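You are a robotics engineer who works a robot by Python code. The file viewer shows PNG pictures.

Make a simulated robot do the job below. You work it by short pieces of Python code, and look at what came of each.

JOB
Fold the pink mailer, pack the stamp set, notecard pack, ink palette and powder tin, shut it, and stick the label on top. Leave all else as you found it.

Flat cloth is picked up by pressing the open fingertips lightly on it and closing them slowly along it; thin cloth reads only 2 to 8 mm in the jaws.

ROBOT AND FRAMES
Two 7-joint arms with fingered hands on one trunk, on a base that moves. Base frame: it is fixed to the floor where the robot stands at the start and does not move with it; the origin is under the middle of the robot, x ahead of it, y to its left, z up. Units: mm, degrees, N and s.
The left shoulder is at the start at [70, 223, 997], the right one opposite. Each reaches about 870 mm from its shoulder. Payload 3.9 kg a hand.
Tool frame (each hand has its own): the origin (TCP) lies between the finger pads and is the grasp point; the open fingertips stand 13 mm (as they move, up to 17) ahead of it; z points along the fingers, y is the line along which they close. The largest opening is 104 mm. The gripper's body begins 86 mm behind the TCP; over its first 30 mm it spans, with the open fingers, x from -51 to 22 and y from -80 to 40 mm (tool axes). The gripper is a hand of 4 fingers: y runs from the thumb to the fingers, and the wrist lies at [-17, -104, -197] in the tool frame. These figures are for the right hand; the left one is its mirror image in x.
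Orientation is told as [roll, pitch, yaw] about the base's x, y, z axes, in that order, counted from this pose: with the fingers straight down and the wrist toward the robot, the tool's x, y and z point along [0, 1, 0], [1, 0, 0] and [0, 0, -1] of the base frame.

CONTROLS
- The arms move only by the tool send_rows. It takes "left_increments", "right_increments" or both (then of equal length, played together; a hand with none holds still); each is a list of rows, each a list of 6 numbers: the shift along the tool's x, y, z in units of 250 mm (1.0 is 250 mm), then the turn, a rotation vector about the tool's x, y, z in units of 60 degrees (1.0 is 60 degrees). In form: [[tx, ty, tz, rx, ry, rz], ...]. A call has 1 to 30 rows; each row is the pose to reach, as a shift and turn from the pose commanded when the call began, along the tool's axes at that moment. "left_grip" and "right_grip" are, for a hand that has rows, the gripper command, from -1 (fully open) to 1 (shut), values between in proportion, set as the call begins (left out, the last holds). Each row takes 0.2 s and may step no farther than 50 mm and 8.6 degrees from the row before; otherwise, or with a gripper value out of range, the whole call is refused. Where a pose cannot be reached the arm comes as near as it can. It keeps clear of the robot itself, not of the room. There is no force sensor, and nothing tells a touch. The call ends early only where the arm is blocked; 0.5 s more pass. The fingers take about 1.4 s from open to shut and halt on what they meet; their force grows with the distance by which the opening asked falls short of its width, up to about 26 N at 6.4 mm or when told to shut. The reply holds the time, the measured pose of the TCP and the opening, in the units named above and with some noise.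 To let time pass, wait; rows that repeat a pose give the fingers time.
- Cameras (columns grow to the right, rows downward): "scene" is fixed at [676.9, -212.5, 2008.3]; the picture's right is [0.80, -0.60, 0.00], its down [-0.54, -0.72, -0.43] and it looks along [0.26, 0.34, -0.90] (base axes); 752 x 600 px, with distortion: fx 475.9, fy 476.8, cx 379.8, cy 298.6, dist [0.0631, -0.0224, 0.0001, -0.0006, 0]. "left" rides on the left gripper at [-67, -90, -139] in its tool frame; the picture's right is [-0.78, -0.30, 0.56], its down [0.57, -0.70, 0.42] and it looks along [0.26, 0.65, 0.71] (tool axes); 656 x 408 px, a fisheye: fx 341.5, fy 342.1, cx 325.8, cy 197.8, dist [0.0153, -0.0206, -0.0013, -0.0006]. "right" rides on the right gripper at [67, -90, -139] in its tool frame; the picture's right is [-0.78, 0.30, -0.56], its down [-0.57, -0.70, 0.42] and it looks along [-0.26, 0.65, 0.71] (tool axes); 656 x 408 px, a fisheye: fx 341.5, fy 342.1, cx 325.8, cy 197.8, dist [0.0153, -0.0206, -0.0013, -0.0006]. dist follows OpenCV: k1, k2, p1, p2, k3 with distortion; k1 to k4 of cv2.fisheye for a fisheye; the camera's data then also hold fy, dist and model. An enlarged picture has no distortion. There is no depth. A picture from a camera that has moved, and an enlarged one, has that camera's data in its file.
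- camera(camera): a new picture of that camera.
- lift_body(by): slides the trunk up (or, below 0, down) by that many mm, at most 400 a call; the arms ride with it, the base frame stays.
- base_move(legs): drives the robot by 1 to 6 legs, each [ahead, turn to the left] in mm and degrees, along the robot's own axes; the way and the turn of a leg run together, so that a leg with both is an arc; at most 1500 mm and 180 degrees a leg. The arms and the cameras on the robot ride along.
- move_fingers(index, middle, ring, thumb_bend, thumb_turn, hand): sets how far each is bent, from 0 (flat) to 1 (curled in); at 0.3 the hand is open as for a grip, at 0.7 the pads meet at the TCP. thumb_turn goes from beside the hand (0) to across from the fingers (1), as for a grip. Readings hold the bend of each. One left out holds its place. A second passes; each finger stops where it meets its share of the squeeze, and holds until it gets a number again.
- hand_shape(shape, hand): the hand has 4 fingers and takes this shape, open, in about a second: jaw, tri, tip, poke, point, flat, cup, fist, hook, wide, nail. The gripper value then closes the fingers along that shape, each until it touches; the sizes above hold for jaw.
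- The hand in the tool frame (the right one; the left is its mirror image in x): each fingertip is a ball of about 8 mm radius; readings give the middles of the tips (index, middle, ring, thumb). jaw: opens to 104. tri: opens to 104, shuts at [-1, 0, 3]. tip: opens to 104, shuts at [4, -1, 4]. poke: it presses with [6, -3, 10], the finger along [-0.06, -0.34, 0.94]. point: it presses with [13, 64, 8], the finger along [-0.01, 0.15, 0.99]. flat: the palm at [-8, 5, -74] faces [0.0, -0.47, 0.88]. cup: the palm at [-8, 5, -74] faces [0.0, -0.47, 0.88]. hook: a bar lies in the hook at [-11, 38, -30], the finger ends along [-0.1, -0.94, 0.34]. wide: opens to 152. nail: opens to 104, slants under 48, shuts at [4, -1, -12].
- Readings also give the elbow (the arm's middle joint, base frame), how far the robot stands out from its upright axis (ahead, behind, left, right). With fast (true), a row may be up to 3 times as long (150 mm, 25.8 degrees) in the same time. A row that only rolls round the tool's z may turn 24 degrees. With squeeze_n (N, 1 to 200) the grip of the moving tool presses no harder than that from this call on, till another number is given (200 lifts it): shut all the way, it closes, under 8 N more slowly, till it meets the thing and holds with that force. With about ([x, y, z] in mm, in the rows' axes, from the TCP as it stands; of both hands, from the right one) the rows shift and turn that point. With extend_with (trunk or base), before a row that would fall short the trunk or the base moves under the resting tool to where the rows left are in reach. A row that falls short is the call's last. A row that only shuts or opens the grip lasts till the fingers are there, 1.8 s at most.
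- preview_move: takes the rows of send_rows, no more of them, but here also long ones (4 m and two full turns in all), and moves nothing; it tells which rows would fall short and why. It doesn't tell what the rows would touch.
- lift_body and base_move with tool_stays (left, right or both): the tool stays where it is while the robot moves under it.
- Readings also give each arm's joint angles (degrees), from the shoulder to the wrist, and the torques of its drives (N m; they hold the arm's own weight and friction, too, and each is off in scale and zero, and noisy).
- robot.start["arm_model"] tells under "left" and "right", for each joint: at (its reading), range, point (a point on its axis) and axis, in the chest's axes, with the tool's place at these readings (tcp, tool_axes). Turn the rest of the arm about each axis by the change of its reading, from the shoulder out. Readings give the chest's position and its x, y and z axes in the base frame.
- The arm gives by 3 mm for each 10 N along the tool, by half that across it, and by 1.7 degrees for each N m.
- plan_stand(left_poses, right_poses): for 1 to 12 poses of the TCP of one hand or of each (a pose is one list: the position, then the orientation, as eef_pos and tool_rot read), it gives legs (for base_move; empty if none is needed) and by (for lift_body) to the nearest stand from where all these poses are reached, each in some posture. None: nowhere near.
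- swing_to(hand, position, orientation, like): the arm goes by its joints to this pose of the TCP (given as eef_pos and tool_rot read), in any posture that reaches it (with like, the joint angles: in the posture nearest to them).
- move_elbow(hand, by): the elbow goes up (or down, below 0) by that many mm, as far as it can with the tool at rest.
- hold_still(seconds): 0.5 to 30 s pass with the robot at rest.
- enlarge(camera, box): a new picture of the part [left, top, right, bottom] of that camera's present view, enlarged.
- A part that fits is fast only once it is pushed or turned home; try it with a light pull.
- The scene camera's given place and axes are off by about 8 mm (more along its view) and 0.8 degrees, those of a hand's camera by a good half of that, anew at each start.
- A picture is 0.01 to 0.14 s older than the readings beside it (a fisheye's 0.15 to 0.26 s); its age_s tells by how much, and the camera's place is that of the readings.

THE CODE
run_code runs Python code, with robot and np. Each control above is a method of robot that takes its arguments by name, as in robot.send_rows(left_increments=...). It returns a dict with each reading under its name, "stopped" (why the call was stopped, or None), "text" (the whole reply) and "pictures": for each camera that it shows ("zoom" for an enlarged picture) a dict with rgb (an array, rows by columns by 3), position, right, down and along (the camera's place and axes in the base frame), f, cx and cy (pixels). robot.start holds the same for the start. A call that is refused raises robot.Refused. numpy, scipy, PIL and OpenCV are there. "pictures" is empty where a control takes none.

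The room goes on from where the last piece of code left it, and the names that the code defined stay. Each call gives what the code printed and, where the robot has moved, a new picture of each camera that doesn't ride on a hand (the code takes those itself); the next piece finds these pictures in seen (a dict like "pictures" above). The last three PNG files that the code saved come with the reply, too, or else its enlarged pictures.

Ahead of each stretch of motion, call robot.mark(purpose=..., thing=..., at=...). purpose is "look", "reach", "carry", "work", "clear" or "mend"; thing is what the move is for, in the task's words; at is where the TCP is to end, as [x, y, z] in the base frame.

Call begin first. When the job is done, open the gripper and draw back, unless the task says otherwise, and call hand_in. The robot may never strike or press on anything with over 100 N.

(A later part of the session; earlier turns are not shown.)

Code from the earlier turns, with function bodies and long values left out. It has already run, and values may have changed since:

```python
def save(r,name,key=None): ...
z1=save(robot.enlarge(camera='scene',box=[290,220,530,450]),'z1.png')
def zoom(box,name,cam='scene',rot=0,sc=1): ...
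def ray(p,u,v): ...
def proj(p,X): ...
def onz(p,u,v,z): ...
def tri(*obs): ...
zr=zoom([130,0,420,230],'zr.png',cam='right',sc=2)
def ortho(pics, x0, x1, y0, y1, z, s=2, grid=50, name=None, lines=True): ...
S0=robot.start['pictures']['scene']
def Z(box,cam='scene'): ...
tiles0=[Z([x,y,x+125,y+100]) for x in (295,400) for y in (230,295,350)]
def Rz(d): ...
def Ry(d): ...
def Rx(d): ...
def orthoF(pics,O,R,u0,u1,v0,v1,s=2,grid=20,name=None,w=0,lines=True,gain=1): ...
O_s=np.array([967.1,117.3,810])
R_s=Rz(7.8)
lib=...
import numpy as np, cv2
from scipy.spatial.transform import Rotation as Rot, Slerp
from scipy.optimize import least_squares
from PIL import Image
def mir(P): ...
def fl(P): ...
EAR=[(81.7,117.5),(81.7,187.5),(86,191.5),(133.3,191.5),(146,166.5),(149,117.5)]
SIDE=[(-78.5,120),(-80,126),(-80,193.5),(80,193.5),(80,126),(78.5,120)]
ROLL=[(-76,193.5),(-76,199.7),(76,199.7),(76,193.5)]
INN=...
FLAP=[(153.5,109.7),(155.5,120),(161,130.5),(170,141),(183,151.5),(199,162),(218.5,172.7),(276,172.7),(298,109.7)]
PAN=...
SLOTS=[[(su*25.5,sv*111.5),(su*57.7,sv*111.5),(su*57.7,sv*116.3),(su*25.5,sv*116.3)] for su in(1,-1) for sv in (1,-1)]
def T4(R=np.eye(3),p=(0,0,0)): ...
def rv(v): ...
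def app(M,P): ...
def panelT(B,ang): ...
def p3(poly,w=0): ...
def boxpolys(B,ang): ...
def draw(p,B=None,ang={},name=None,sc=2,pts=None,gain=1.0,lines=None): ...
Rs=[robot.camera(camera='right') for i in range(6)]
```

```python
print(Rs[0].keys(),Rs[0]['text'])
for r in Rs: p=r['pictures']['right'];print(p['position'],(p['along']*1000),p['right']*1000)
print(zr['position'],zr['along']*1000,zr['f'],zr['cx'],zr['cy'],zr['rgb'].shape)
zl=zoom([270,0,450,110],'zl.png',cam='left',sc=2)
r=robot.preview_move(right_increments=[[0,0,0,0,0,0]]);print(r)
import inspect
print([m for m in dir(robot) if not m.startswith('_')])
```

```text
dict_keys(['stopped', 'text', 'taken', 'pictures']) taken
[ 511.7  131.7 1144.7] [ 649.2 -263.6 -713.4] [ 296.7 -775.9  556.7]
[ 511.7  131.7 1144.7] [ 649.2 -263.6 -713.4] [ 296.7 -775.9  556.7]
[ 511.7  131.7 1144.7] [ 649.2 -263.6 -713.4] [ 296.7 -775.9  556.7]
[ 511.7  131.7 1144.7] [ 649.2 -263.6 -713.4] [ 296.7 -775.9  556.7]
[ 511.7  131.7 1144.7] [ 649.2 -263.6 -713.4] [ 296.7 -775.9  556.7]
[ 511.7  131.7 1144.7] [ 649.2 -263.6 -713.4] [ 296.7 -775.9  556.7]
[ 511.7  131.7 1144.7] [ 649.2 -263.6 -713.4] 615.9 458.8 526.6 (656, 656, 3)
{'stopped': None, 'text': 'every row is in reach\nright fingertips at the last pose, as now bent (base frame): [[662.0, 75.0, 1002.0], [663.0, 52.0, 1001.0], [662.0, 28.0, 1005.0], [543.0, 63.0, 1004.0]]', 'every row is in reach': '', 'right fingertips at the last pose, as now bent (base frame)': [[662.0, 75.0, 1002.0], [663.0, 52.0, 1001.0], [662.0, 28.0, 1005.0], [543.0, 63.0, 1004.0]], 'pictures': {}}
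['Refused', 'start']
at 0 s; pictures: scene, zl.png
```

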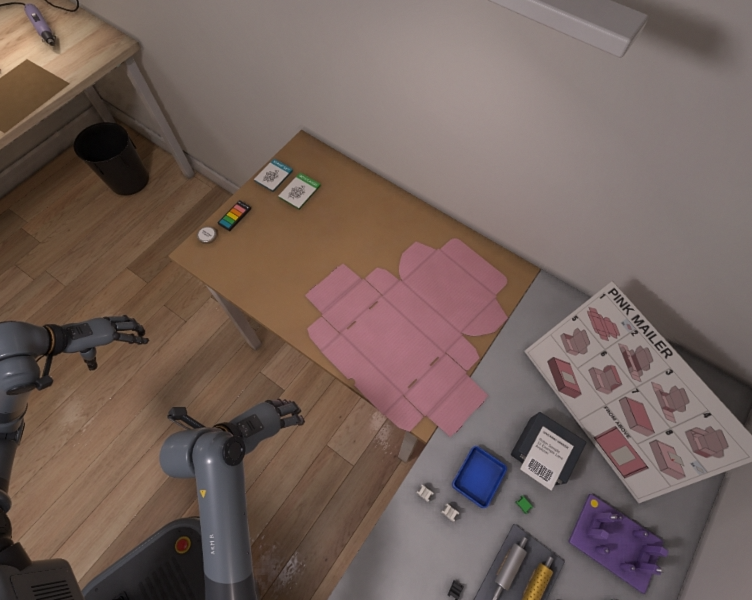

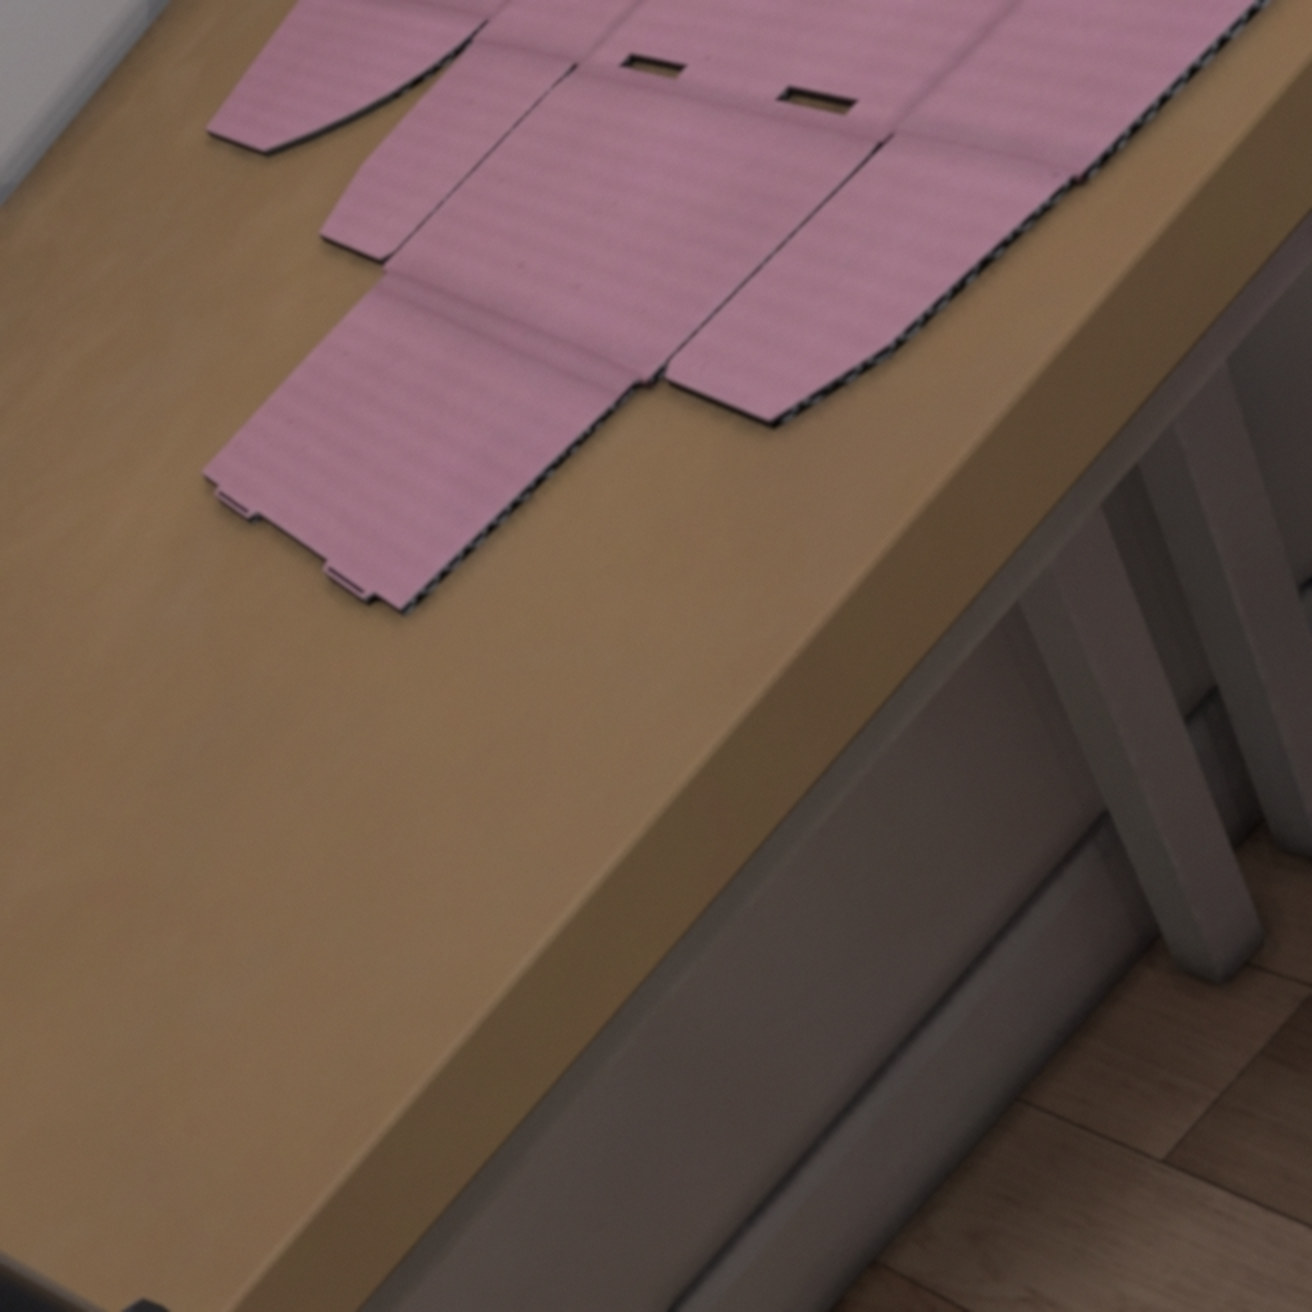

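```python
CAL={'scene':np.zeros(6),'left':np.zeros(6),'right':np.zeros(6)}
def corr(p,cam,c=None):
    c=CAL[cam] if c is None else c
    A=np.stack([p['right'],p['down'],p['along']],1)
    U,_,Vt=np.linalg.svd(A);A=U@Vt
    A2=A@rv(c[3:]); q=dict(p)
    q['position']=np.array(p['position'])+A@c[:3]; q['right'],q['down'],q['along']=A2.T
    return q
h=lambda u,v,sc=2:((u+.5)/sc-.5,(v+.5)/sc-.5)
OBS=[] # (cam,pic,[(uv,(u,v))...],blank idx)
o=[((127,367),(-73,270.5)),((336,210),(73,270.5)),((270,606),(-133.3,191.5)),((566,284),(133.3,191.5)),((695,203),(276,172.7)),((659,243),(218.5,172.7)),((583.5,594),(-41.6,113.9)),((651.5,490),(41.6,113.9)),((1056,776),(41.6,-113.9)),((461,766),(-151,117.5)),((729,923),(-151,11)),((781,956),(-151,-11)),((1182,748),(133.3,-191.5)),((1100,1129),(-146,-166.5)),((807,265),(304.7,109.7)),((1172,592),(276,-172.7)),((518,329),(80,193.5))]
OBS.append(('right',zr,[(h(*a),b) for a,b in o],0))
o=[((403,609),(-73,270.5)),((202,472),(73,270.5)),((774,422),(-133.3,191.5)),((320,235),(133.3,191.5)),((206,130),(276,172.7)),((267,151),(218.5,172.7)),((817,100),(-41.6,113.9)),((653,66),(41.6,113.9)),((1082,178),(-151,117.5)),((897,341),(-146,166.5))]
OBS.append(('left',zl,[(h(*a),b) for a,b in o],0))
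# scene: from the rectified pictures
sc_pts=[((-73,271),(-73,270.5)),((73,271),(73,270.5)),((-133.3,191.5),(-133.3,191.5)),((133.4,191.9),(133.3,191.5)),((276.1,173.2),(276,172.7)),((219,173.2),(218.5,172.7)),((275.3,-172),(276,-172.7)),((217.7,-172.1),(218.5,-172.7)),((132.8,-191),(133.3,-191.5)),((72.6,-269.8),(73,-270.5)),((-73,-270.1),(-73,-270.5)),((-133.3,-191.6),(-133.3,-191.5)),((41.6,114),(41.6,113.9)),((-41.6,114),(-41.6,113.9)),((41.6,-113.7),(41.6,-113.9)),((-41.6,-113.7),(-41.6,-113.9)),((305,110.2),(304.7,109.7)),((304.6,-109.2),(304.7,-109.7))]
OBS.append(('scene',z1,[(tuple(proj(z1,O_s+R_s@np.array([a[0],a[1],0]))[0]),b) for a,b in sc_pts],0))
EXTRA=[]
def bundle(nb=1,init=None):
    def unpack(x):
        cal={'scene':x[0:6],'left':x[6:12],'right':x[12:18]}; z=x[18];s=x[19]
        Bs=[T4(Rz(x[20+3*i+2]),[x[20+3*i],x[20+3*i+1],z]) for i in range(nb)]
        return cal,z,s,Bs,x[20+3*nb:].reshape(-1,6)
    def res(x,pr=False):
        cal,z,s,Bs,nz=unpack(x); out=[cal['scene']/[6,6,10,.6,.6,.6],cal['left']/[3,3,3,.35,.35,.35],cal['right']/[3,3,3,.35,.35,.35],(nz/[.7,.7,.7,.08,.08,.08]).ravel()]
        for k,(cam,p,obs,bi) in enumerate(OBS):
            q=corr(p,cam,cal[cam]+(nz[k] if cam!='scene' else 0))
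            X=app(Bs[bi],p3([b for a,b in obs])*s)
            e=proj(q,X)-np.array([a for a,b in obs])
            if pr: print(cam,k,'rms',np.sqrt((e**2).mean()).round(2),'max',np.abs(e).max().round(2))
            out.append(e.ravel()/0.6)
        for f in EXTRA: out.append(np.atleast_1d(f(cal,z,s,Bs)))
        return np.concatenate(out)
    x0=np.concatenate([np.zeros(18),[810,1]]+(init or [[967,117,7.8]])+[np.zeros(6*len(OBS))])
    r=least_squares(res,x0,x_scale='jac',loss='soft_l1',f_scale=2);res(r.x,True)
    sd=np.sqrt(np.diag(np.linalg.inv(r.jac.T@r.jac)))
    cal,z,s,Bs,nz=unpack(r.x)
    with np.printoptions(precision=2): print(cal,'\nz',z,'s',s,r.x[20:20+3*nb],'sd',sd[18:20+3*nb])
    return cal,z,s,Bs
cal,zt,sb,Bs=bundle()
```

```text
right 0 rms 0.49 max 1.17
left 1 rms 1.09 max 2.84
scene 2 rms 0.14 max 0.31
{'scene': array([ 3.72,  3.36, -0.46, -0.39,  0.09, -0.31]), 'left': array([-1.69, -1.19,  4.59,  0.22,  0.31, -0.37]), 'right': array([ 0.01,  2.55, -4.32,  0.06, -0.37, -0.08])} 
z 802.2489868401169 s 1.0015679598028946 [966.22 105.56   8.11] sd [3.9  0.01 4.82 3.26 0.24]
at 0 s; pictures: none, as the robot has not moved
```

```python
CAL.update(cal)
R00=np.array([[0,1,0],[1,0,0],[0,0,-1.]])
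def rpy2R(r): return Rot.from_euler('xyz',r,degrees=True).as_matrix()@R00
def R2rpy(R): return Rot.from_matrix(R@R00.T).as_euler('xyz',degrees=True)
def poseOf(r,hd): return T4(rpy2R(r[hd+'_tool_rot']),r[hd+'_eef_pos'])
TL0=poseOf(robot.start,'left');TR0=poseOf(robot.start,'right')
p4=corr(Z([215,375,320,460]),'scene');p5=corr(Z([50,295,160,385]),'scene');p1=corr(Z([315,120,445,220],'right'),'right');p2=corr(Z([255,290,365,400],'right'),'right')
def tray(p,uv,sc,T,m):
    o,d=ray(p,*h(*uv,sc)); o=app(np.linalg.inv(T),o); d=T[:3,:3].T@d
    if m: o[0]*=-1;d[0]*=-1
    return o,d
def tri2(rs):
    A=sum(np.eye(3)-np.outer(d,d) for o,d in rs);b=sum((np.eye(3)-np.outer(d,d))@o for o,d in rs);X=np.linalg.solve(A,b)
    return X,[round(float(np.linalg.norm(np.cross(X-o,d))),1) for o,d in rs]
print('idx MCP',*tri2([tray(p4,(615,320),1.6,TR0,0),tray(p5,(722,432),1.6,TL0,1)]))
print('mid MCP',*tri2([tray(p4,(715,418),1.6,TR0,0),tray(p5,(690,335),1.6,TL0,1)]))
print('ring MCP',*tri2([tray(p4,(765,548),1.6,TR0,0),tray(p5,(612,268),1.6,TL0,1)]))
print('idx PIP cap',*tri2([tray(p1,(460,510),2,TR0,0),tray(p5,(880,495),1.6,TL0,1)]))
print('idx DIP cap',*tri2([tray(p1,(258,627),2,TR0,0),tray(p5,(962,510),1.6,TL0,1)]))
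print('idx tip',*tri2([tray(p1,(235,745),2,TR0,0),tray(p5,(1022,492),1.6,TL0,1)]))
print('thumb IP cap',*tri2([tray(p2,(412,408),1.5,TR0,0),tray(p5,(470,748),1.6,TL0,1)]))
print('thumb tip',*tri2([tray(p2,(345,625),1.5,TR0,0),tray(p5,(478,758),1.6,TL0,1)]))
for nm,uv,x in [('midPIP',(908,355),-1),('midDIP',(973,393),-1)]:
    o,d=tray(p5,uv,1.6,TL0,1);print(nm,o+d*(x-o[0])/d[0])
for nm,uv,x in [('ringPIP',(940,548),-47),('ringDIP',(988,552),-45)]:
    o,d=tray(p4,uv,1.6,TR0,0);print(nm,o+d*(x-o[0])/d[0])
print('cam body',*tri2([tray(corr(S0,'scene'),(178,413),1,TR0,0),tray(corr(S0,'scene'),(44,382),1,TL0,1)]))
# table edges, base
Sc=corr(S0,'scene')
pc=corr(Z([300,400,600,600]),'scene')
print('corner',onz(pc,*h(508,333,1.6),800),'gray edge',onz(pc,*h(112,955,1.6),800))
print('left corner',onz(Sc,169.5,257,800),'far left',onz(Sc,301,130,800),'far right',onz(Sc,540,269,800))
p3_=corr(Z([0,290,330,600]),'scene')
for z in (200,300): print('base',onz(p3_,*h(730,880),z),onz(p3_,*h(345,1125),z),onz(p3_,*h(650,905),z))
print('leg',onz(Sc,255,348,0),onz(Sc,409,460,0))
```

```text
idx MCP [ 13.7  29.3 -72.4] [1.4, 1.4]
mid MCP [-10.7  33.6 -72.2] [2.0, 2.0]
ring MCP [-34.4  27.9 -72.8] [3.0, 3.0]
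idx PIP cap [ 21.8  40.3 -35.8] [1.8, 1.8]
idx DIP cap [ 21.6  48.4 -12.9] [2.0, 2.0]
idx tip [14.  57.3  5.1] [2.8, 2.8]
thumb IP cap [ 12.6 -56.5 -20.3] [2.3, 2.3]
thumb tip [  2.6 -62.3   0.7] [2.7, 2.7]
midPIP [ -1.   59.3 -37.7]
midDIP [ -1.   61.7 -11.1]
ringPIP [-47.   54.  -49.4]
ringDIP [-45.   59.8 -18. ]
cam body [  70.1 -101.6 -149.6] [1.2, 1.2]
corner [ 876.8 -146.6  800. ] gray edge [ 503.8 -269.8  800. ]
left corner [612.6 697.3 800. ] far left [1177.6  878.7  800. ] far right [1442.6   30.7  800. ]
base [176.3 188.7 200. ] [-166.7  212.8  200. ] [111.3 212.4 200. ]
base [204.  166.2 300. ] [-120.  189.  300.] [142.7 188.7 300. ]
leg [658.8 664.1   0. ] [ 912.3 -111.3    0. ]
at 0 s; pictures: 039_zoom.png, 040_zoom.png, 041_zoom.png
```

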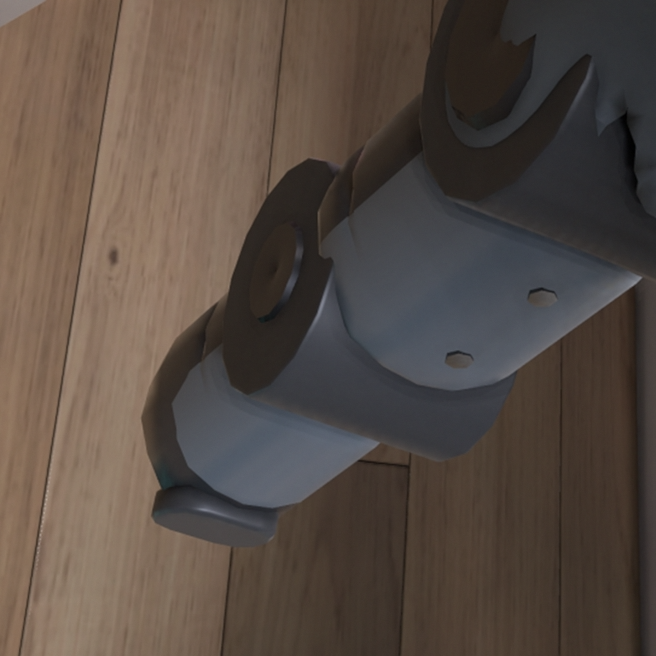

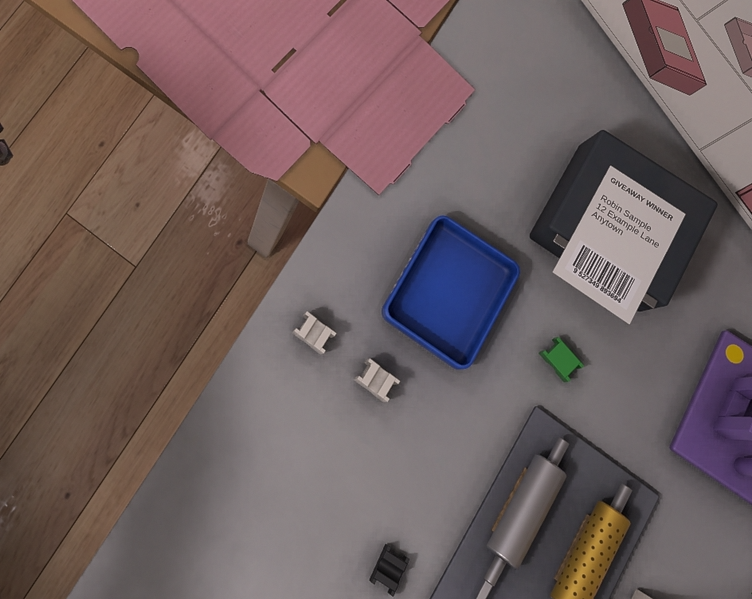

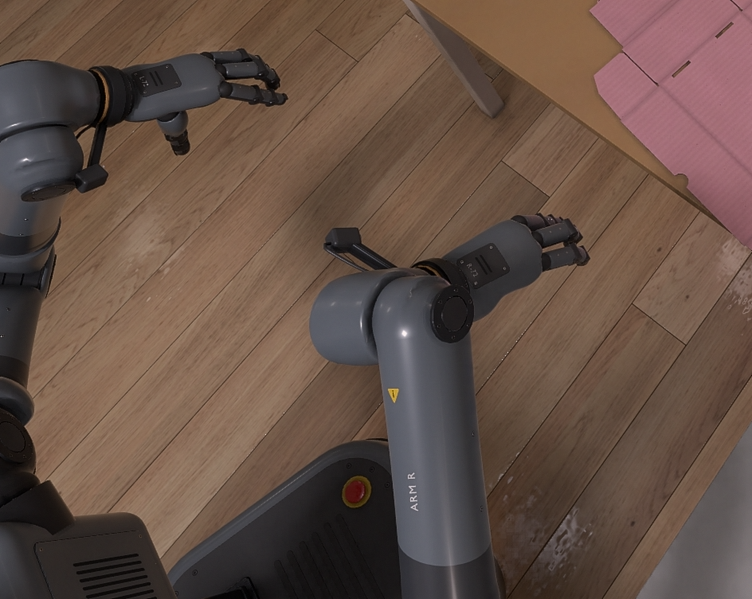

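```python
lib=r'''
AM=robot.start['arm_model']
def _arm(hd):
    m=AM[hd]; A=np.array(m['axis'],float);A/=np.linalg.norm(A,axis=1)[:,None]
    R=np.array(m['tool_axes'],float).T;U,_,Vt=np.linalg.svd(R)
    return dict(at=np.array(m['at']),rng=np.array(m['range']),P=np.array(m['point'],float),A=A,T=T4(U@Vt,m['tcp']))
ARM={hd:_arm(hd) for hd in('left','right')}
def fk(hd,q):
    m=ARM[hd];R=np.eye(3);t=np.zeros(3);P=np.zeros((7,3));A=np.zeros((7,3))
    for i in range(7):
        P[i]=R@m['P'][i]+t;A[i]=R@m['A'][i]
        Ri=cv2.Rodrigues(m['A'][i]*np.radians(q[i]-m['at'][i]))[0]
        t=t+R@(m['P'][i]-Ri@m['P'][i]);R=R@Ri
    return T4(R,t)@m['T'],P,A
def rlog(R): return np.degrees(Rot.from_matrix(R).as_rotvec())
def jac(T,P,A): return np.concatenate([np.cross(A,T[:3,3]-P).T*np.pi/180,A.T*4])
def ik(hd,Tc,q0,it=60,ns=0.0):
    m=ARM[hd];q=np.array(q0,float);lo,hi=m['rng'].T
    for k in range(it):
        T,P,A=fk(hd,q); e=np.concatenate([Tc[:3,3]-T[:3,3],4*rlog(Tc[:3,:3]@T[:3,:3].T)])
        if np.linalg.norm(e)<.05 and (ns==0 or k>3): break
        J=jac(T,P,A); mg=np.minimum(q-lo,hi-q); W=np.clip(mg/20,.02,1)
        Ji=(W[:,None]*J.T)@np.linalg.inv((J*W)@J.T+.05*np.eye(6)); dq=Ji@e
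        if ns and k<3:
            g=np.clip((lo+25-q)/25,0,1)-np.clip((q-hi+25)/25,0,1); dq+=ns*(np.eye(7)-Ji@J)@g
        dq*=min(1,15/max(np.abs(dq).max(),1e-9)); q=np.clip(q+dq,lo,hi)
    return q,float(np.linalg.norm(e))
def margin(hd,q): lo,hi=ARM[hd]['rng'].T; return np.minimum(q-lo,hi-q).min()
def seg(a,b,ra,rb,n):
    t=np.linspace(0,1,n)[:,None];return np.hstack([np.array(a)*(1-t)+np.array(b)*t,ra*(1-t)+rb*t])
def armspheres(hd,q,C):
    T,P,A=fk(hd,q)
    w0=P[4]+A[4]*((P[5]-P[4])@A[4]); off=(P[5]-w0);off/=np.linalg.norm(off)
    S=np.vstack([seg(P[1],P[3],55,52,5),seg(P[3],w0,52,38,8),seg(w0,P[5]+off*8,38,50,3)])
    S[:,:3]=app(C,S[:,:3]);return S
MCP=np.array([[13,28,-73],[-11,33,-71],[-35,27,-74.]]);LEN=np.array([[39,24,20],[43,27,21],[40,25,20.]])
def chain(base,tip,L,bulge):
    d=tip-base;D=np.linalg.norm(d);e=d/D;n=bulge-(bulge@e)*e;n/=np.linalg.norm(n)
    bs=np.linspace(0,2.1,200);x=L[0]+L[1]*np.cos(bs)+L[2]*np.cos(1.7*bs);y=L[1]*np.sin(bs)+L[2]*np.sin(1.7*bs)
    i=np.argmin(np.abs(np.hypot(x,y)-D));b=bs[i];a=np.arctan2(y[i],x[i]);k=D/np.hypot(x[i],y[i])
    p1=base+k*L[0]*(np.cos(a)*e+np.sin(a)*n);p2=p1+k*L[1]*(np.cos(a-b)*e+np.sin(a-b)*n)
    return p1,p2
def handspheres(hd,tips):
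    tips=np.array(tips,float).copy()
    if hd=='left': tips[:,0]*=-1
    S=[np.hstack([tips,np.full((4,1),8.)])]
    for i in range(3):
        d=tips[i]-MCP[i];p1,p2=chain(MCP[i],tips[i],LEN[i],np.array([0,d[2],-d[1]]))
        S+=[seg(MCP[i],p1,12,10.5,4),seg(p1,p2,10.5,9.5,3)[1:],seg(p2,tips[i],9.5,8,3)[1:2]]
    c=np.array([0,-31,-92.]);p1,p2=chain(c,tips[3],np.array([44,30,22.]),np.array([0.3*np.sign(tips[3,0]-15)*(tips[3,0]>15),-1,-.3]))
    S+=[seg(c,p1,19,14,4),seg(p1,p2,14,11,3)[1:],seg(p2,tips[3],11,8,3)[1:2]]
    for x in (7,-13,-34): S.append(seg([x,-40,-112],[x,16,-81],18,15,5))
    S.append(seg([-17,-52,-127],[-17,-85,-172],36,46,3))
    S.append(np.array([[70,-100,-148,24],[35,-80,-150,14]]))
    S=np.vstack(S)
    if hd=='left': S[:,0]*=-1
    return S
def TIPS(hd,t):
    t=np.array(t,float).copy()
    if hd=='left': t[:,0]*=-1
    return t
JO=np.array([[12.5,59.2,3.4],[-11,60,4.2],[-35,59.6,0],[0,-59.8,1]]);JC=np.array([[7,8,4],[-11,8,4],[-30,8,0],[0,-9,3.]])
def jaw(hd,width): a=1-width/104; return TIPS(hd,JO*(1-a)+JC*a)
def polyd(Pl,poly):
    poly=np.array(poly,float);a=poly;b=np.roll(poly,-1,0);e=b-a
    d=Pl[:,None,:2]-a;t=np.clip((d*e).sum(2)/(e*e).sum(1),0,1);d2=((d-t[...,None]*e)**2).sum(2).min(1)
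    y=Pl[:,1:2];x=Pl[:,0:1];cr=((a[:,1]>y)!=(b[:,1]>y))&(x<e[:,0]*(y-a[:,1])/(e[:,1]+1e-12)+a[:,0])
    ins=cr.sum(1)%2==1
    return np.sqrt(np.where(ins,0,d2)+(Pl[:,2]+.8)**2)-.8
def boxdist(S,B,ang,T=None):
    T=T or panelT(B,ang);out={}
    for n in PAN:
        Pl=(S[:,:3]-T[n][:3,3])@T[n][:3,:3];out[n]=polyd(Pl,PAN[n][3])-S[:,3]
    return out
def aabb(P,lo,hi):
    d=np.maximum(np.array(lo)-P,P-np.array(hi));return np.linalg.norm(np.maximum(d,0),axis=1)+np.minimum(d.max(1),0)
def tabledist(S):
    P=(S[:,:3]-TT[:3,3])@TT[:3,:3]
    return np.minimum(aabb(P,[0,-390,-35],[600,500,0]),aabb(P,[-1200,-1000,-35],[600,-390,0]))-S[:,3]
def place(S,T): Q=S.copy();Q[:,:3]=app(T,S[:,:3]);return Q
def ssd(S1,S2): return (np.linalg.norm(S1[:,None,:3]-S2[None,:,:3],axis=2)-S1[:,None,3]-S2[None,:,3]).min()
def PO(F,p,rpy,pt=(0,0,0)):
    R=rpy2R(rpy) if np.shape(rpy)==(3,) else rpy
    return F@T4(R,np.array(p,float)-R@np.array(pt,float))
def view(F,scenes,name,s=1.1,c=(0,0,80),size=520):
    rows=[]
    for (B,ang,Ss) in scenes:
        ims=[]
        for ex,ey in (((0,-1,0),(1,0,0)),((0,-1,0),(0,0,1)),((1,0,0),(0,0,1))):
            im=np.full((size,size,3),255,np.uint8);E=np.array([ex,ey],float)
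            def f(P): q=(app(np.linalg.inv(F),P)-c)@E.T*s;return np.round(np.stack([size/2+q[:,0],size/2-q[:,1]],1)).astype(np.int32)
            for z in (0,-35): cv2.polylines(im,[f(app(TT,[[0,-390,z],[0,500,z],[600,500,z],[600,-390,z]]))],True,(150,100,30),1)
            for S,col in zip(Ss,[(0,0,220),(0,140,0),(90,90,90),(90,90,90)]):
                for uv,r in zip(f(S[:,:3]),S[:,3]): cv2.circle(im,tuple(int(a) for a in uv),int(r*s),col,1,cv2.LINE_AA)
            for P in boxpolys(B,ang).values(): cv2.polylines(im,[f(P)],True,(230,0,120),1,cv2.LINE_AA)
            im[:,0]=0;im[0]=0;ims.append(im)
        rows.append(np.hstack(ims))
    Image.fromarray(np.vstack(rows)).save(name)
def interp(T0,T1,t,pt=(0,0,0)):
    pt=np.array(pt,float);R=T0[:3,:3]@rv(rlog(T0[:3,:3].T@T1[:3,:3])*t)
    return T4(R,app(T0,pt)*(1-t)+app(T1,pt)*t-R@pt)
def dense(Ts,smooth=0,v=35,w=7):
    # Ts: poses -> fine path with its cost parameter (in rows); corners rounded by smooth (rows)
    out=[Ts[0]]
    for a,b in zip(Ts[:-1],Ts[1:]):
        c=max(np.linalg.norm(b[:3,3]-a[:3,3])/v,np.linalg.norm(rlog(a[:3,:3].T@b[:3,:3]))/w);n=max(1,int(np.ceil(c*10)))
        out+=[interp(a,b,(k+1)/n) for k in range(n)]
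    if smooth and len(out)>4:
        M=np.array(out);N=len(M);k=int(smooth*10);o2=[]
        for i in range(N):
            j=min(k,i,N-1-i);m=M[i-j:i+j+1].mean(0);U,_,Vt=np.linalg.svd(m[:3,:3]);o2.append(T4(U@Vt,m[:3,3]))
        out=o2
    s=np.cumsum([0]+[max(np.linalg.norm(b[:3,3]-a[:3,3])/v,np.linalg.norm(rlog(a[:3,:3].T@b[:3,:3]))/w,1e-6) for a,b in zip(out[:-1],out[1:])])
    return out,s
def path(Ts,v=35,w=7,smooth=0,n=None,ramp=1.5):
    out,s=dense(Ts,smooth,v,w);L=s[-1]
    if n is None: n=max(1,int(np.ceil(L+ramp)))
    t=(np.arange(n)+.5);vel=np.minimum(1,np.minimum(t,n-t)/max(ramp,1e-3));u=np.cumsum(vel)/vel.sum()*L
    res=[]
    for x in u:
        i=min(max(np.searchsorted(s,x)-1,0),len(s)-2);res.append(interp(out[i],out[i+1],min(1,(x-s[i])/(s[i+1]-s[i]))))
    return res
def rows_of(T0,Ts):
    I=np.linalg.inv(T0);return [[float(a) for a in np.concatenate([(I@T)[:3,3]/250,rlog((I@T)[:3,:3])/60])] for T in Ts]
def chest(r): 
    A=np.array(r['chest axes'],float).T;U,_,Vt=np.linalg.svd(A);return T4(U@Vt,r['chest position'])
def show(r,hands=('left','right')):
    print('t',r['t'],'stopped',r['stopped'],'chest',r['chest position'])
    for hd in hands:
        T=poseOf(r,hd);Tt=np.linalg.inv(TT)@T;E=np.linalg.inv(CMD[hd])@T
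        print(hd,'table',Tt[:3,3],R2rpy(Tt[:3,:3]),'err(table)',TT[:3,:3].T@(T[:3,3]-CMD[hd][:3,3]),'rot',rlog(E[:3,:3]),'w',r[hd+'_gripper_width'])
        print('   q',r[hd+'_joint angles'],'tau',r[hd+'_joint torques'],'\n   tips',r[hd+'_fingertips'],r[hd+'_bend'])
LOG=[]
def note(r):
    global last
    last=r;LOG.append({k:v for k,v in r.items() if k!='pictures'});return r
def go(left=None,right=None,quiet=False,**kw):
    P={k:list(v) for k,v in (('left',left),('right',right)) if v is not None};n=max(len(v) for v in P.values())
    for k in P: P[k]+=[P[k][-1]]*(n-len(P[k]))
    for i in range(0,n,30):
        r=note(robot.send_rows(**{k+'_increments':rows_of(CMD[k],P[k][i:i+30]) for k in P},**kw))
        for k in P: CMD[k]=P[k][i:i+30][-1]
        if r['stopped']:
            print('STOPPED',r['text']);raise RuntimeError('stopped')
    if not quiet: show(r,list(P))
    return r
def prev(left=None,right=None):
    P={k:list(v) for k,v in (('left',left),('right',right)) if v is not None};n=max(len(v) for v in P.values())
    for k in P: P[k]+=[P[k][-1]]*(n-len(P[k]))
    idx=np.unique(np.round(np.linspace(0,n-1,min(n,30))).astype(int))
    t=robot.preview_move(**{k+'_increments':rows_of(CMD[k],[P[k][i] for i in idx]) for k in P})['text'];print('\n'.join(l for l in t.split('\n') if 'fingertips' not in l));return t
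def mark(purpose,thing,T): robot.mark(purpose=purpose,thing=thing,at=[round(float(a),1) for a in T[:3,3]])
'''
open('lib2.py','w').write(lib); exec(lib)
TT=T4(Rz(17.4),[761.7,220.8,800.5])
B0=Bs[0].copy()
print(np.linalg.inv(TT)@B0)
last=robot.start
for hd in ('left','right'):
    T,P,A=fk(hd,last[hd+'_joint angles']);print((chest(last)@T)[:3,3],last[hd+'_eef_pos'])
SS=np.vstack([np.vstack([armspheres(hd,last[hd+'_joint angles'],chest(last)),place(handspheres(hd,last[hd+'_fingertips']),poseOf(last,hd))]) for hd in ('left','right')])
def drawS(p,S,name,sc=2,im=None):
    im=cv2.resize(p['rgb'],None,fx=sc,fy=sc,interpolation=cv2.INTER_CUBIC) if im is None else im
    uv=(proj(p,S[:,:3])+.5)*sc-.5;d=(S[:,:3]-p['position'])@p['along']
    for a,r,dd in zip(uv,S[:,3],d):
        if dd>10: cv2.circle(im,(int(a[0]),int(a[1])),int(r*p['f']*sc/dd),(0,255,0),1,cv2.LINE_AA)
    Image.fromarray(im).save(name)
drawS(p3_,SS,'m.png')
print([ (fk('right',last['right_joint angles'])[1]).round(0)])
```

```text
[[   1.     0.2    0.   160.7]
 [  -0.2    1.     0.  -171.1]
 [   0.     0.     1.     1.7]
 [   0.     0.     0.     1. ]]
[414.3 441.7 930.6] [415.5, 442.5, 931.4]
[ 602.4   63.  1004.4] [602.8, 64.1, 1004.1]
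[array([[  70., -154.,    0.],
       [  90., -216.,   24.],
       [ 169., -237.,   52.],
       [ 361., -257.,  122.],
       [ 434., -181.,  163.],
       [ 498.,   46.,  204.],
       [ 531.,   46.,  160.]])]
at 0 s; pictures: m.png
```

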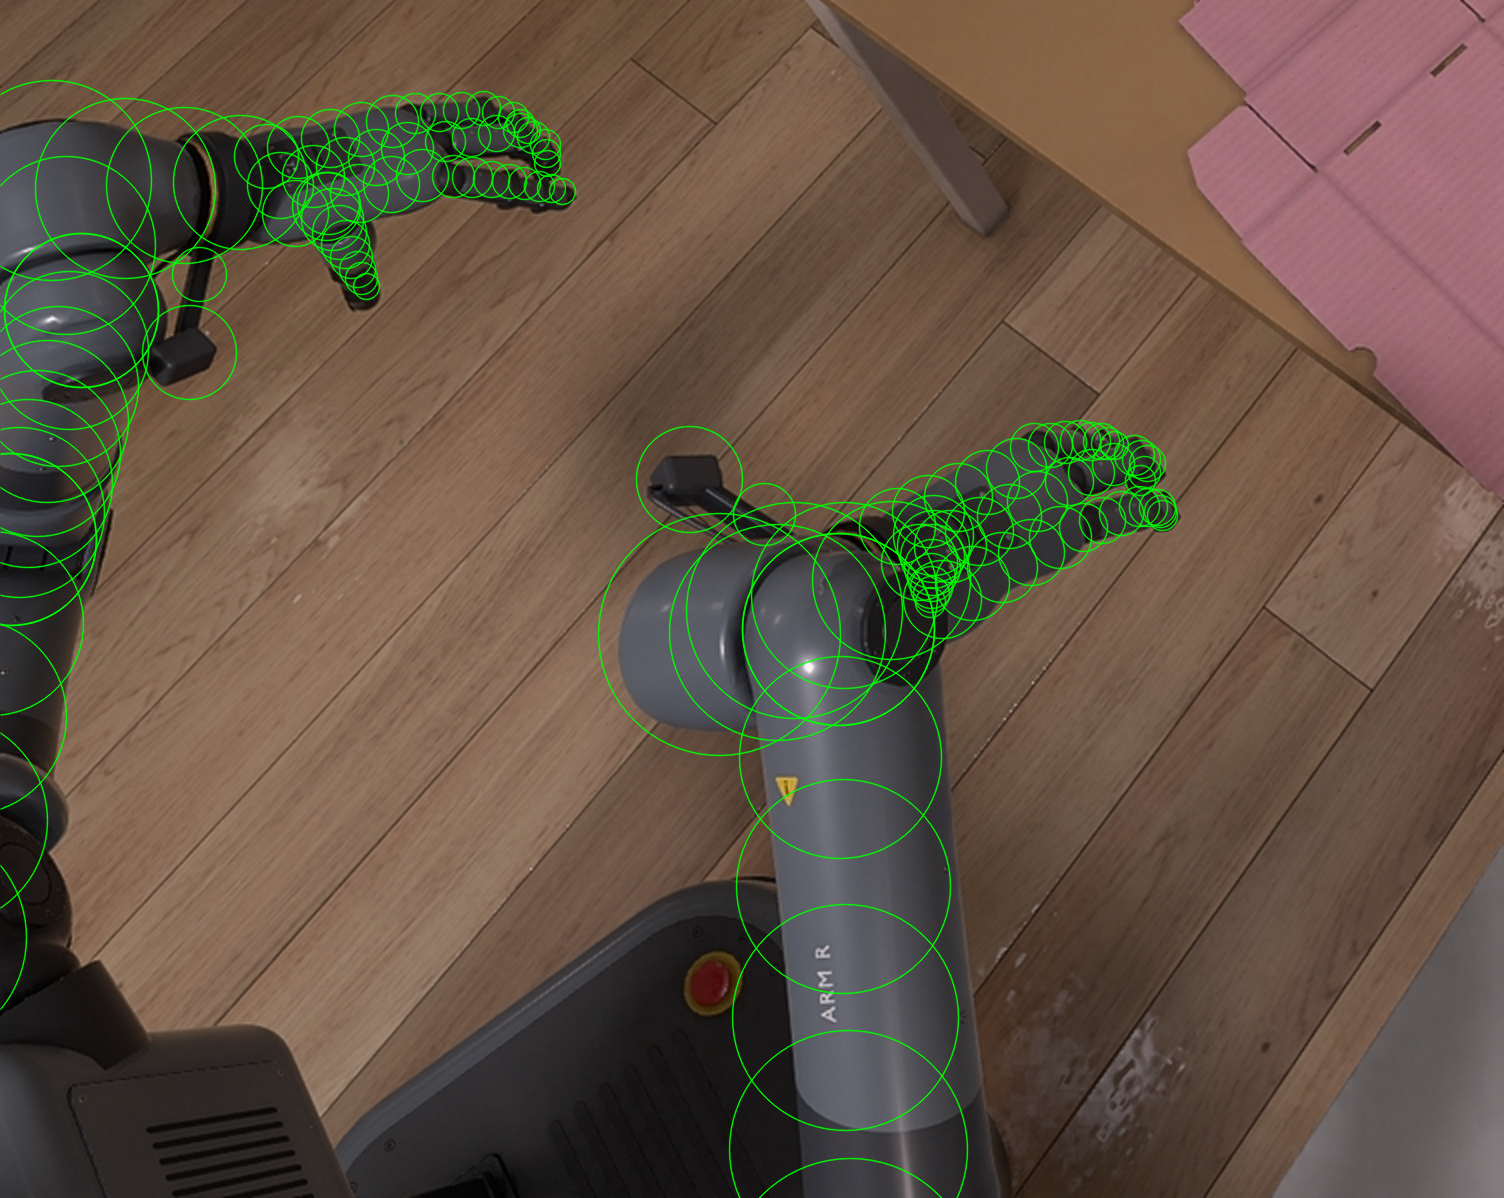

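```python
def Rax(z,y):
    z=np.array(z,float);z/=np.linalg.norm(z);y=np.array(y,float);y-=z*(y@z);y/=np.linalg.norm(y);return np.stack([np.cross(y,z),y,z],1)
B1=TT@T4(np.eye(3),[35,0,1.6])
def sols(hd,T,C,n=60,seed=0):
    rng=np.random.default_rng(seed);Tc=np.linalg.inv(C)@T;out=[];lo,hi=ARM[hd]['rng'].T
    for i in range(n):
        q0=rng.uniform([-10,10,-90,30,-150,-100,-150],[120,110,90,130,150,100,150]);q,e=ik(hd,Tc,q0,it=50,ns=3)
        if e<1 and tabledist(armspheres(hd,q,C)).min()>5: out.append(q)
    return out
def MIR(T,F):
    M=np.linalg.inv(F)@T;S=np.diag([1,-1,1,1.]);X=np.diag([-1,1,1,1.]);return F@S@M@X
keys={
'hold yaw-90':PO(B1,[-10,0,12],[0,0,-90]),
'hold yaw-90 roll':PO(B1,[-10,0,12],Rz(0)@Ry(-35)@rpy2R([0,0,-90])),
'under back':PO(B1,[125,100,45],Rax([0,-1,-.15],[0,0,-1]),JO[1]*[-1,1,1]),
'behind back':PO(B1,[70,100,60],Rax([-.2,-1,-.4],[1,0,0]),JO[1]*[-1,1,1]),
'under front':PO(B1,[-130,60,-12],Rax([1,-.5,-.2],[0,0,1]),JO[1]*[-1,1,1]),
'front 120':PO(B1,[-60,60,50],Rax([1,-.5,-1],[0,0,1]),JO[1]*[-1,1,1]),
'ears':PO(B1,[20,170,40],[0,0,0]),
'side':PO(B1,[-10,120,40],[0,0,-90]),
'item':PO(TT,[370,370,12],[0,0,-90]),
'item0':PO(TT,[120,470,12],[0,0,0]),
}
for a,zc in((-480,1200),):
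  C=TT@T4(np.eye(3),[a,0,zc-800]);print('stand',a,zc)
  for k,T in keys.items():
    S=sols('left',T,C,n=80)
    for sg in(-1,1):
        Q=[q for q in S if q[5]*sg>0]
        Q.sort(key=lambda q:-margin('left',q))
        if Q: print(f'{k:18s}',sg,len(Q),Q[0].round(0),round(margin('left',Q[0])),'elbow',fk('left',Q[0])[1][3].round(0))
        else: print(k,sg,'none')
```

```text
stand -480 1200
hold yaw-90        -1 33 [ 32.  29. -43. 100.  66. -71. -39.] 44 elbow [ 251.  329. -207.]
hold yaw-90        1 24 [ 64.  46. -87.  80. -63.  40. 116.] 56 elbow [330. 361. -67.]
hold yaw-90 roll   -1 27 [  74.   52. -114.  109.  -18.  -21.   55.] 33 elbow [329. 380. -21.]
hold yaw-90 roll   1 33 [  35.   48.  -57.  103. -128.   34.  136.] 36 elbow [ 246.  402. -154.]
under back         -1 36 [ 58.  50. -60.  73. 118. -63. 109.] 46 elbow [312. 385. -71.]
under back         1 34 [  68.   51.  -93.   56.  -27.   58. -101.] 54 elbow [327. 377. -42.]
behind back        -1 35 [  1.  20.  -3. 106.  79. -63.  19.] 38 elbow [ 108.  322. -271.]
behind back        1 19 [ 32.  68. -71.  98.  10.  23. 124.] 46 elbow [195. 470. -96.]
under front        -1 28 [  19.   32.  -98.   60. -107.  -96.  159.] 13 elbow [ 168.  346. -246.]
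under front        1 33 [-15.  22. -55.  75.  25.  72. -20.] 43 elbow [   6.  307. -271.]
front 120          -1 32 [  3.  58. -65. 109. -95. -42. 135.] 35 elbow [  97.  454. -175.]
front 120          1 24 [-38.  12. -30. 113. -27.  11.  21.] 28 elbow [ -97.  255. -240.]
ears               -1 37 [  3.   8. -19. 114.  -5. -79.  21.] 30 elbow [ 113.  252. -286.]
ears               1 11 [  86.   67. -107.  109. -135.   45.  -93.] 29 elbow [299. 416.  58.]
side               -1 28 [ 29.  49. -38. 107.  84. -70. -47.] 37 elbow [ 226.  416. -157.]
side               1 24 [ 46.  60. -64.  86. -69.  55. 108.] 58 elbow [261. 433. -85.]
item -1 none
item 1 none
item0              -1 34 [ 11.  49.  -8.  86.  45. -55.   6.] 58 elbow [ 148.  434. -185.]
item0              1 24 [  74.   81. -125.   79.   -3.    3.  119.] 22 elbow [231. 472.  33.]
at 0 s; pictures: none, as the robot has not moved
```

```python
def snap(cam): return robot.camera(camera=cam)['pictures'][cam]
robot.mark(purpose='reach',thing='pink mailer',at=[935,100,815])
r=note(robot.base_move(legs=[[314,17.4]]))
print(r['text'])
r_b=r
R1=snap('right');L1=snap('left');zr1=Z([20,0,470,408],'right');zl1=Z([300,0,656,300],'left')
r=note(robot.lift_body(by=210))
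print(r['text'])
R2=snap('right');L2=snap('left');zr2=Z([20,0,470,408],'right');zl2=Z([300,0,656,300],'left')
ims=[draw(corr(p,c),B0,sc=1) for p,c in ((zr1,'right'),(zl1,'left'),(zr2,'right'),(zl2,'left'))]
print([i.shape for i in ims])
Image.fromarray(np.hstack([ims[0],ims[2]])).save('a.png');Image.fromarray(np.hstack([ims[1],ims[3]])).save('b.png')
```

```text
t: 2.2
left_eef_pos: [569.5, 591.2, 931.2]
left_tool_rot: [0.0, 0.0, 17.1]
left_gripper_width: 103.8
left_shape: jaw
left_bend: [0.3, 0.3, 0.3, 0.3, 0.98]
left_fingertips: [[-12.3, 59.1, 3.8], [10.4, 59.7, 4.6], [35.2, 59.8, 0.0], [0.0, -59.6, 0.8]]
left_joint angles: [1.0, 54.9, 41.1, 132.8, 68.5, -108.1, 17.3]
left_joint torques: [5.85, 10.94, 5.83, 2.89, -0.75, 0.74, 0.03]
left_elbow: [255.5, 525.2, 848.7]
right_eef_pos: [861.4, 286.0, 1005.0]
right_tool_rot: [0.0, -0.1, 17.2]
right_gripper_width: 103.4
right_shape: jaw
right_bend: [0.3, 0.3, 0.3, 0.3, 0.98]
right_fingertips: [[12.7, 59.1, 3.2], [-11.5, 60.1, 3.8], [-35.0, 59.1, -0.6], [0.0, -60.0, 1.3]]
right_joint angles: [104.0, 36.0, -63.8, 71.8, -108.1, 88.7, -123.3]
right_joint torques: [21.03, 8.44, 12.06, -1.57, 0.11, -0.43, 0.03]
right_elbow: [725.8, -93.2, 1119.5]
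trunk travel left (down, up): [-450.0, 490.0]
robot x, y, heading: [300.5, 46.4, 17.2]
stands out: [679.0, 242.0, 544.0, 328.0]
chest position: [303.3, 44.9, 997.7]
chest axes: [[0.9553, 0.2957, 0.0008], [-0.2957, 0.9553, 0.0002], [-0.0007, -0.0004, 1.0]]
t: 5.3
left_eef_pos: [569.9, 591.3, 1139.5]
left_tool_rot: [0.0, 0.1, 17.3]
left_gripper_width: 103.8
left_shape: jaw
left_bend: [0.3, 0.3, 0.3, 0.3, 0.98]
left_fingertips: [[-12.3, 59.1, 3.8], [10.4, 59.7, 4.6], [35.2, 59.8, 0.0], [0.0, -59.6, 0.8]]
left_joint angles: [1.0, 54.8, 40.9, 132.9, 68.3, -108.0, 17.3]
left_joint torques: [6.88, 12.08, 5.84, 2.11, -0.57, 0.68, 0.05]
left_elbow: [256.9, 522.9, 1056.5]
right_eef_pos: [861.2, 285.6, 1214.3]
right_tool_rot: [0.0, -0.1, 17.2]
right_gripper_width: 103.4
right_shape: jaw
right_bend: [0.3, 0.3, 0.3, 0.3, 0.98]
right_fingertips: [[12.7, 59.1, 3.2], [-11.5, 60.1, 3.8], [-35.0, 59.1, -0.6], [0.0, -60.0, 1.3]]
right_joint angles: [103.8, 36.0, -63.6, 71.9, -108.3, 88.7, -123.3]
right_joint torques: [22.75, 7.66, 12.08, -1.39, 0.27, -0.32, -0.05]
right_elbow: [727.5, -92.0, 1332.0]
trunk travel left (down, up): [-660.0, 280.0]
robot x, y, heading: [300.3, 46.4, 17.3]
stands out: [681.0, 242.0, 544.0, 328.0]
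chest position: [304.1, 46.3, 1208.0]
chest axes: [[0.9549, 0.2968, -0.0005], [-0.2968, 0.9549, -0.0003], [0.0004, 0.0004, 1.0]]
[(656, 656, 3), (656, 656, 3), (656, 656, 3), (656, 656, 3)]
at 5 s; pictures: scene, a.png, b.png
```

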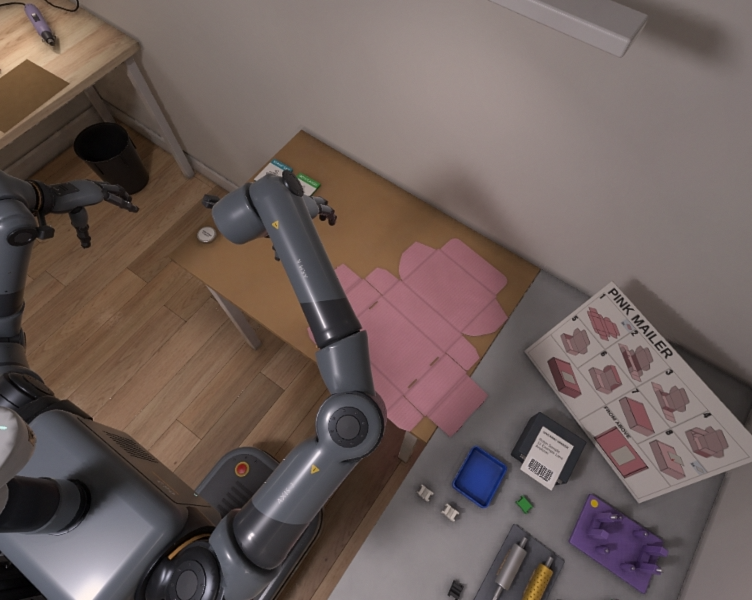

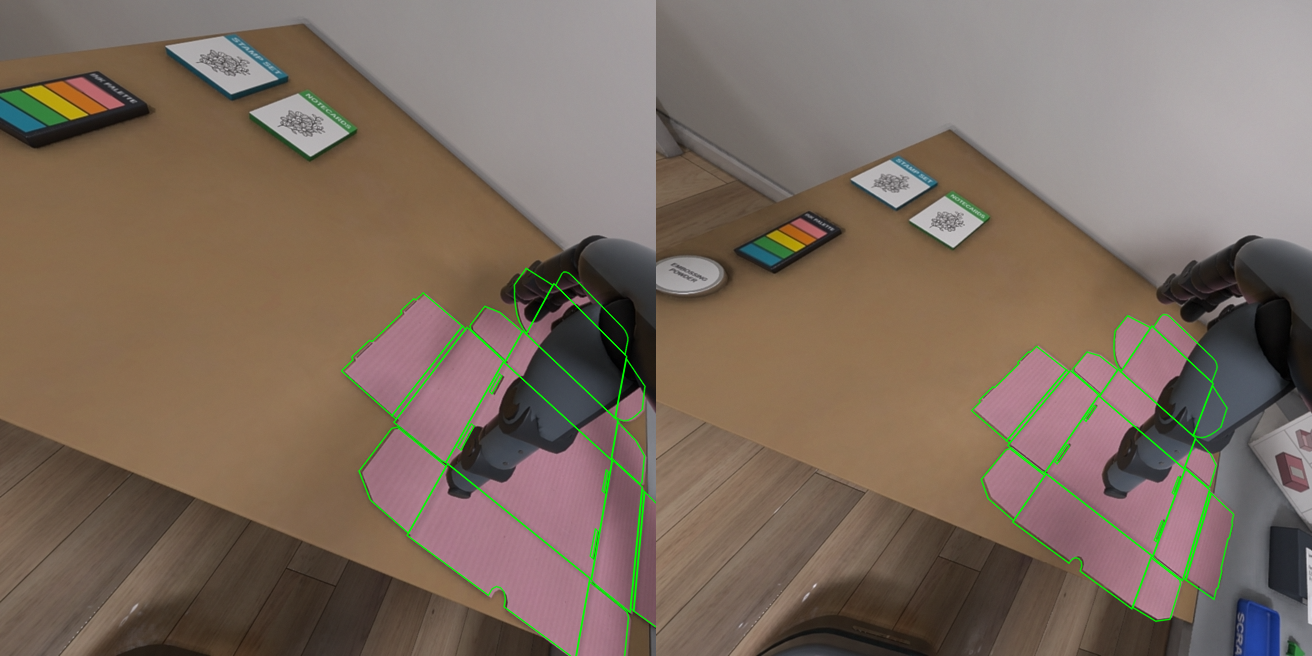

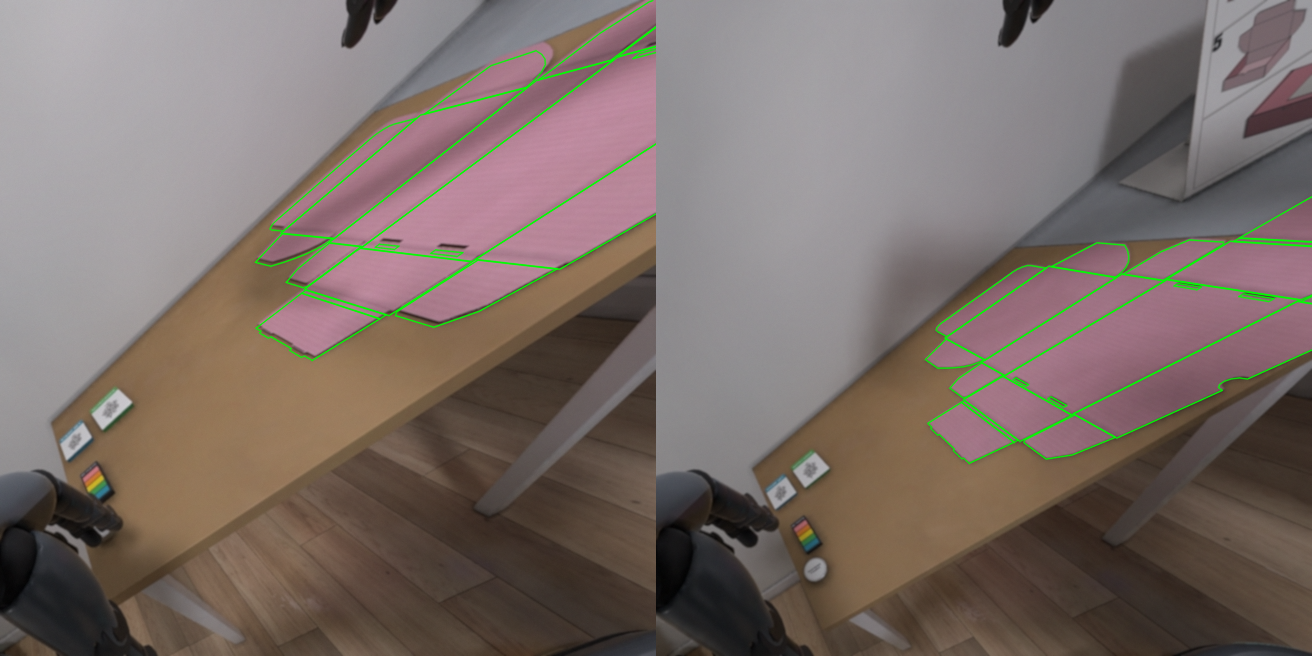

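```python
def pinkness(im):
    f=im.astype(np.float32)+1;s=f.sum(2)
    return (np.clip(((f[...,2]-f[...,1])/s-.008)/.02,0,1)*np.clip(((f[...,0]-f[...,1])/s-.04)/.03,0,1)*np.clip((s-170)/80,0,1)).astype(np.float32)
def modelmask(u0,u1,v0,v1,s):
    m=np.zeros((int((u1-u0)*s),int((v1-v0)*s)),np.uint8)
    f=lambda poly:np.round(np.array([((v1-v)*s-.5,(u1-u)*s-.5) for u,v in poly])*16).astype(np.int32)
    for n in PAN: cv2.fillPoly(m,[f(PAN[n][3])],255,cv2.LINE_8,4)
    for sl in SLOTS: cv2.fillPoly(m,[f(sl)],0,cv2.LINE_8,4)
    return m.astype(np.float32)/255
FEAT=[(su*a,sv*b) for su in(1,-1) for sv in(1,-1) for a,b in((73,270.5),(133.3,191.5),(41.6,113.9),(80,193.5))]+[(276,172.7),(276,-172.7),(-143,0),(304.7,109.7),(304.7,-109.7),(364.5,98),(364.5,-98)]
def match(p,cam,B,feats=FEAT,thr=.8,sr=10,hw=18):
    q=corr(p,cam);out=[]
    for u,v in feats:
        s=3;r=hw+sr
        uv=proj(q,app(B,[[u+a*r,v+b*r,0] for a in(-1,1) for b in(-1,1)]));H,W=q['rgb'].shape[:2]
        if uv.min()<0 or uv[:,0].max()>W or uv[:,1].max()>H: continue
        im=orthoF([q],B[:3,3],B[:3,:3],u-r,u+r,v-r,v+r,s=s,lines=False)
        tm=cv2.GaussianBlur(modelmask(u-hw,u+hw,v-hw,v+hw,s),(0,0),1.5)
        c=cv2.matchTemplate(pinkness(im),tm,cv2.TM_CCOEFF_NORMED);_,mx,_,(j,i)=cv2.minMaxLoc(c)
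        if mx<thr or min(i,j)==0 or max(i,j)==c.shape[0]-1: continue
        di=.5*(c[i-1,j]-c[i+1,j])/(c[i-1,j]-2*c[i,j]+c[i+1,j]);dj=.5*(c[i,j-1]-c[i,j+1])/(c[i,j-1]-2*c[i,j]+c[i,j+1])
        du=sr-(i+di)/s;dv=sr-(j+dj)/s
        out.append((tuple(proj(q,app(B,[u+du,v+dv,0]))[0]),(u,v)))
    return out
N0=len(OBS)
for p,c in ((zr1,'right'),(zr2,'right'),(zl2,'left'),(zl1,'left')):
    m=match(p,c,B0,thr=.85,sr=(20 if p is zl1 else 10));print(c,len(m))
    if len(m)>2: OBS.append((c,p,m,0))
cal,zt,sb,Bs=bundle()
```

```text
right 12
right 20
left 17
left 14
right 0 rms 0.5 max 1.26
left 1 rms 1.11 max 3.07
scene 2 rms 0.14 max 0.29
right 3 rms 0.5 max 1.43
right 4 rms 0.47 max 1.0
left 5 rms 0.66 max 2.61
left 6 rms 0.46 max 0.79
{'scene': array([ 1.63,  4.16,  3.21, -0.4 ,  0.26,  0.14]), 'left': array([-4.15, -1.45,  9.08,  0.46,  0.44, -0.09]), 'right': array([-1.72,  0.02, -4.62, -0.22, -0.24,  0.2 ])} 
z 802.2684707398824 s 0.9983880598353533 [966.19 104.41   7.62] sd [3.25 0.   3.13 2.94 0.16]
at 5 s; pictures: none, as the robot has not moved
```

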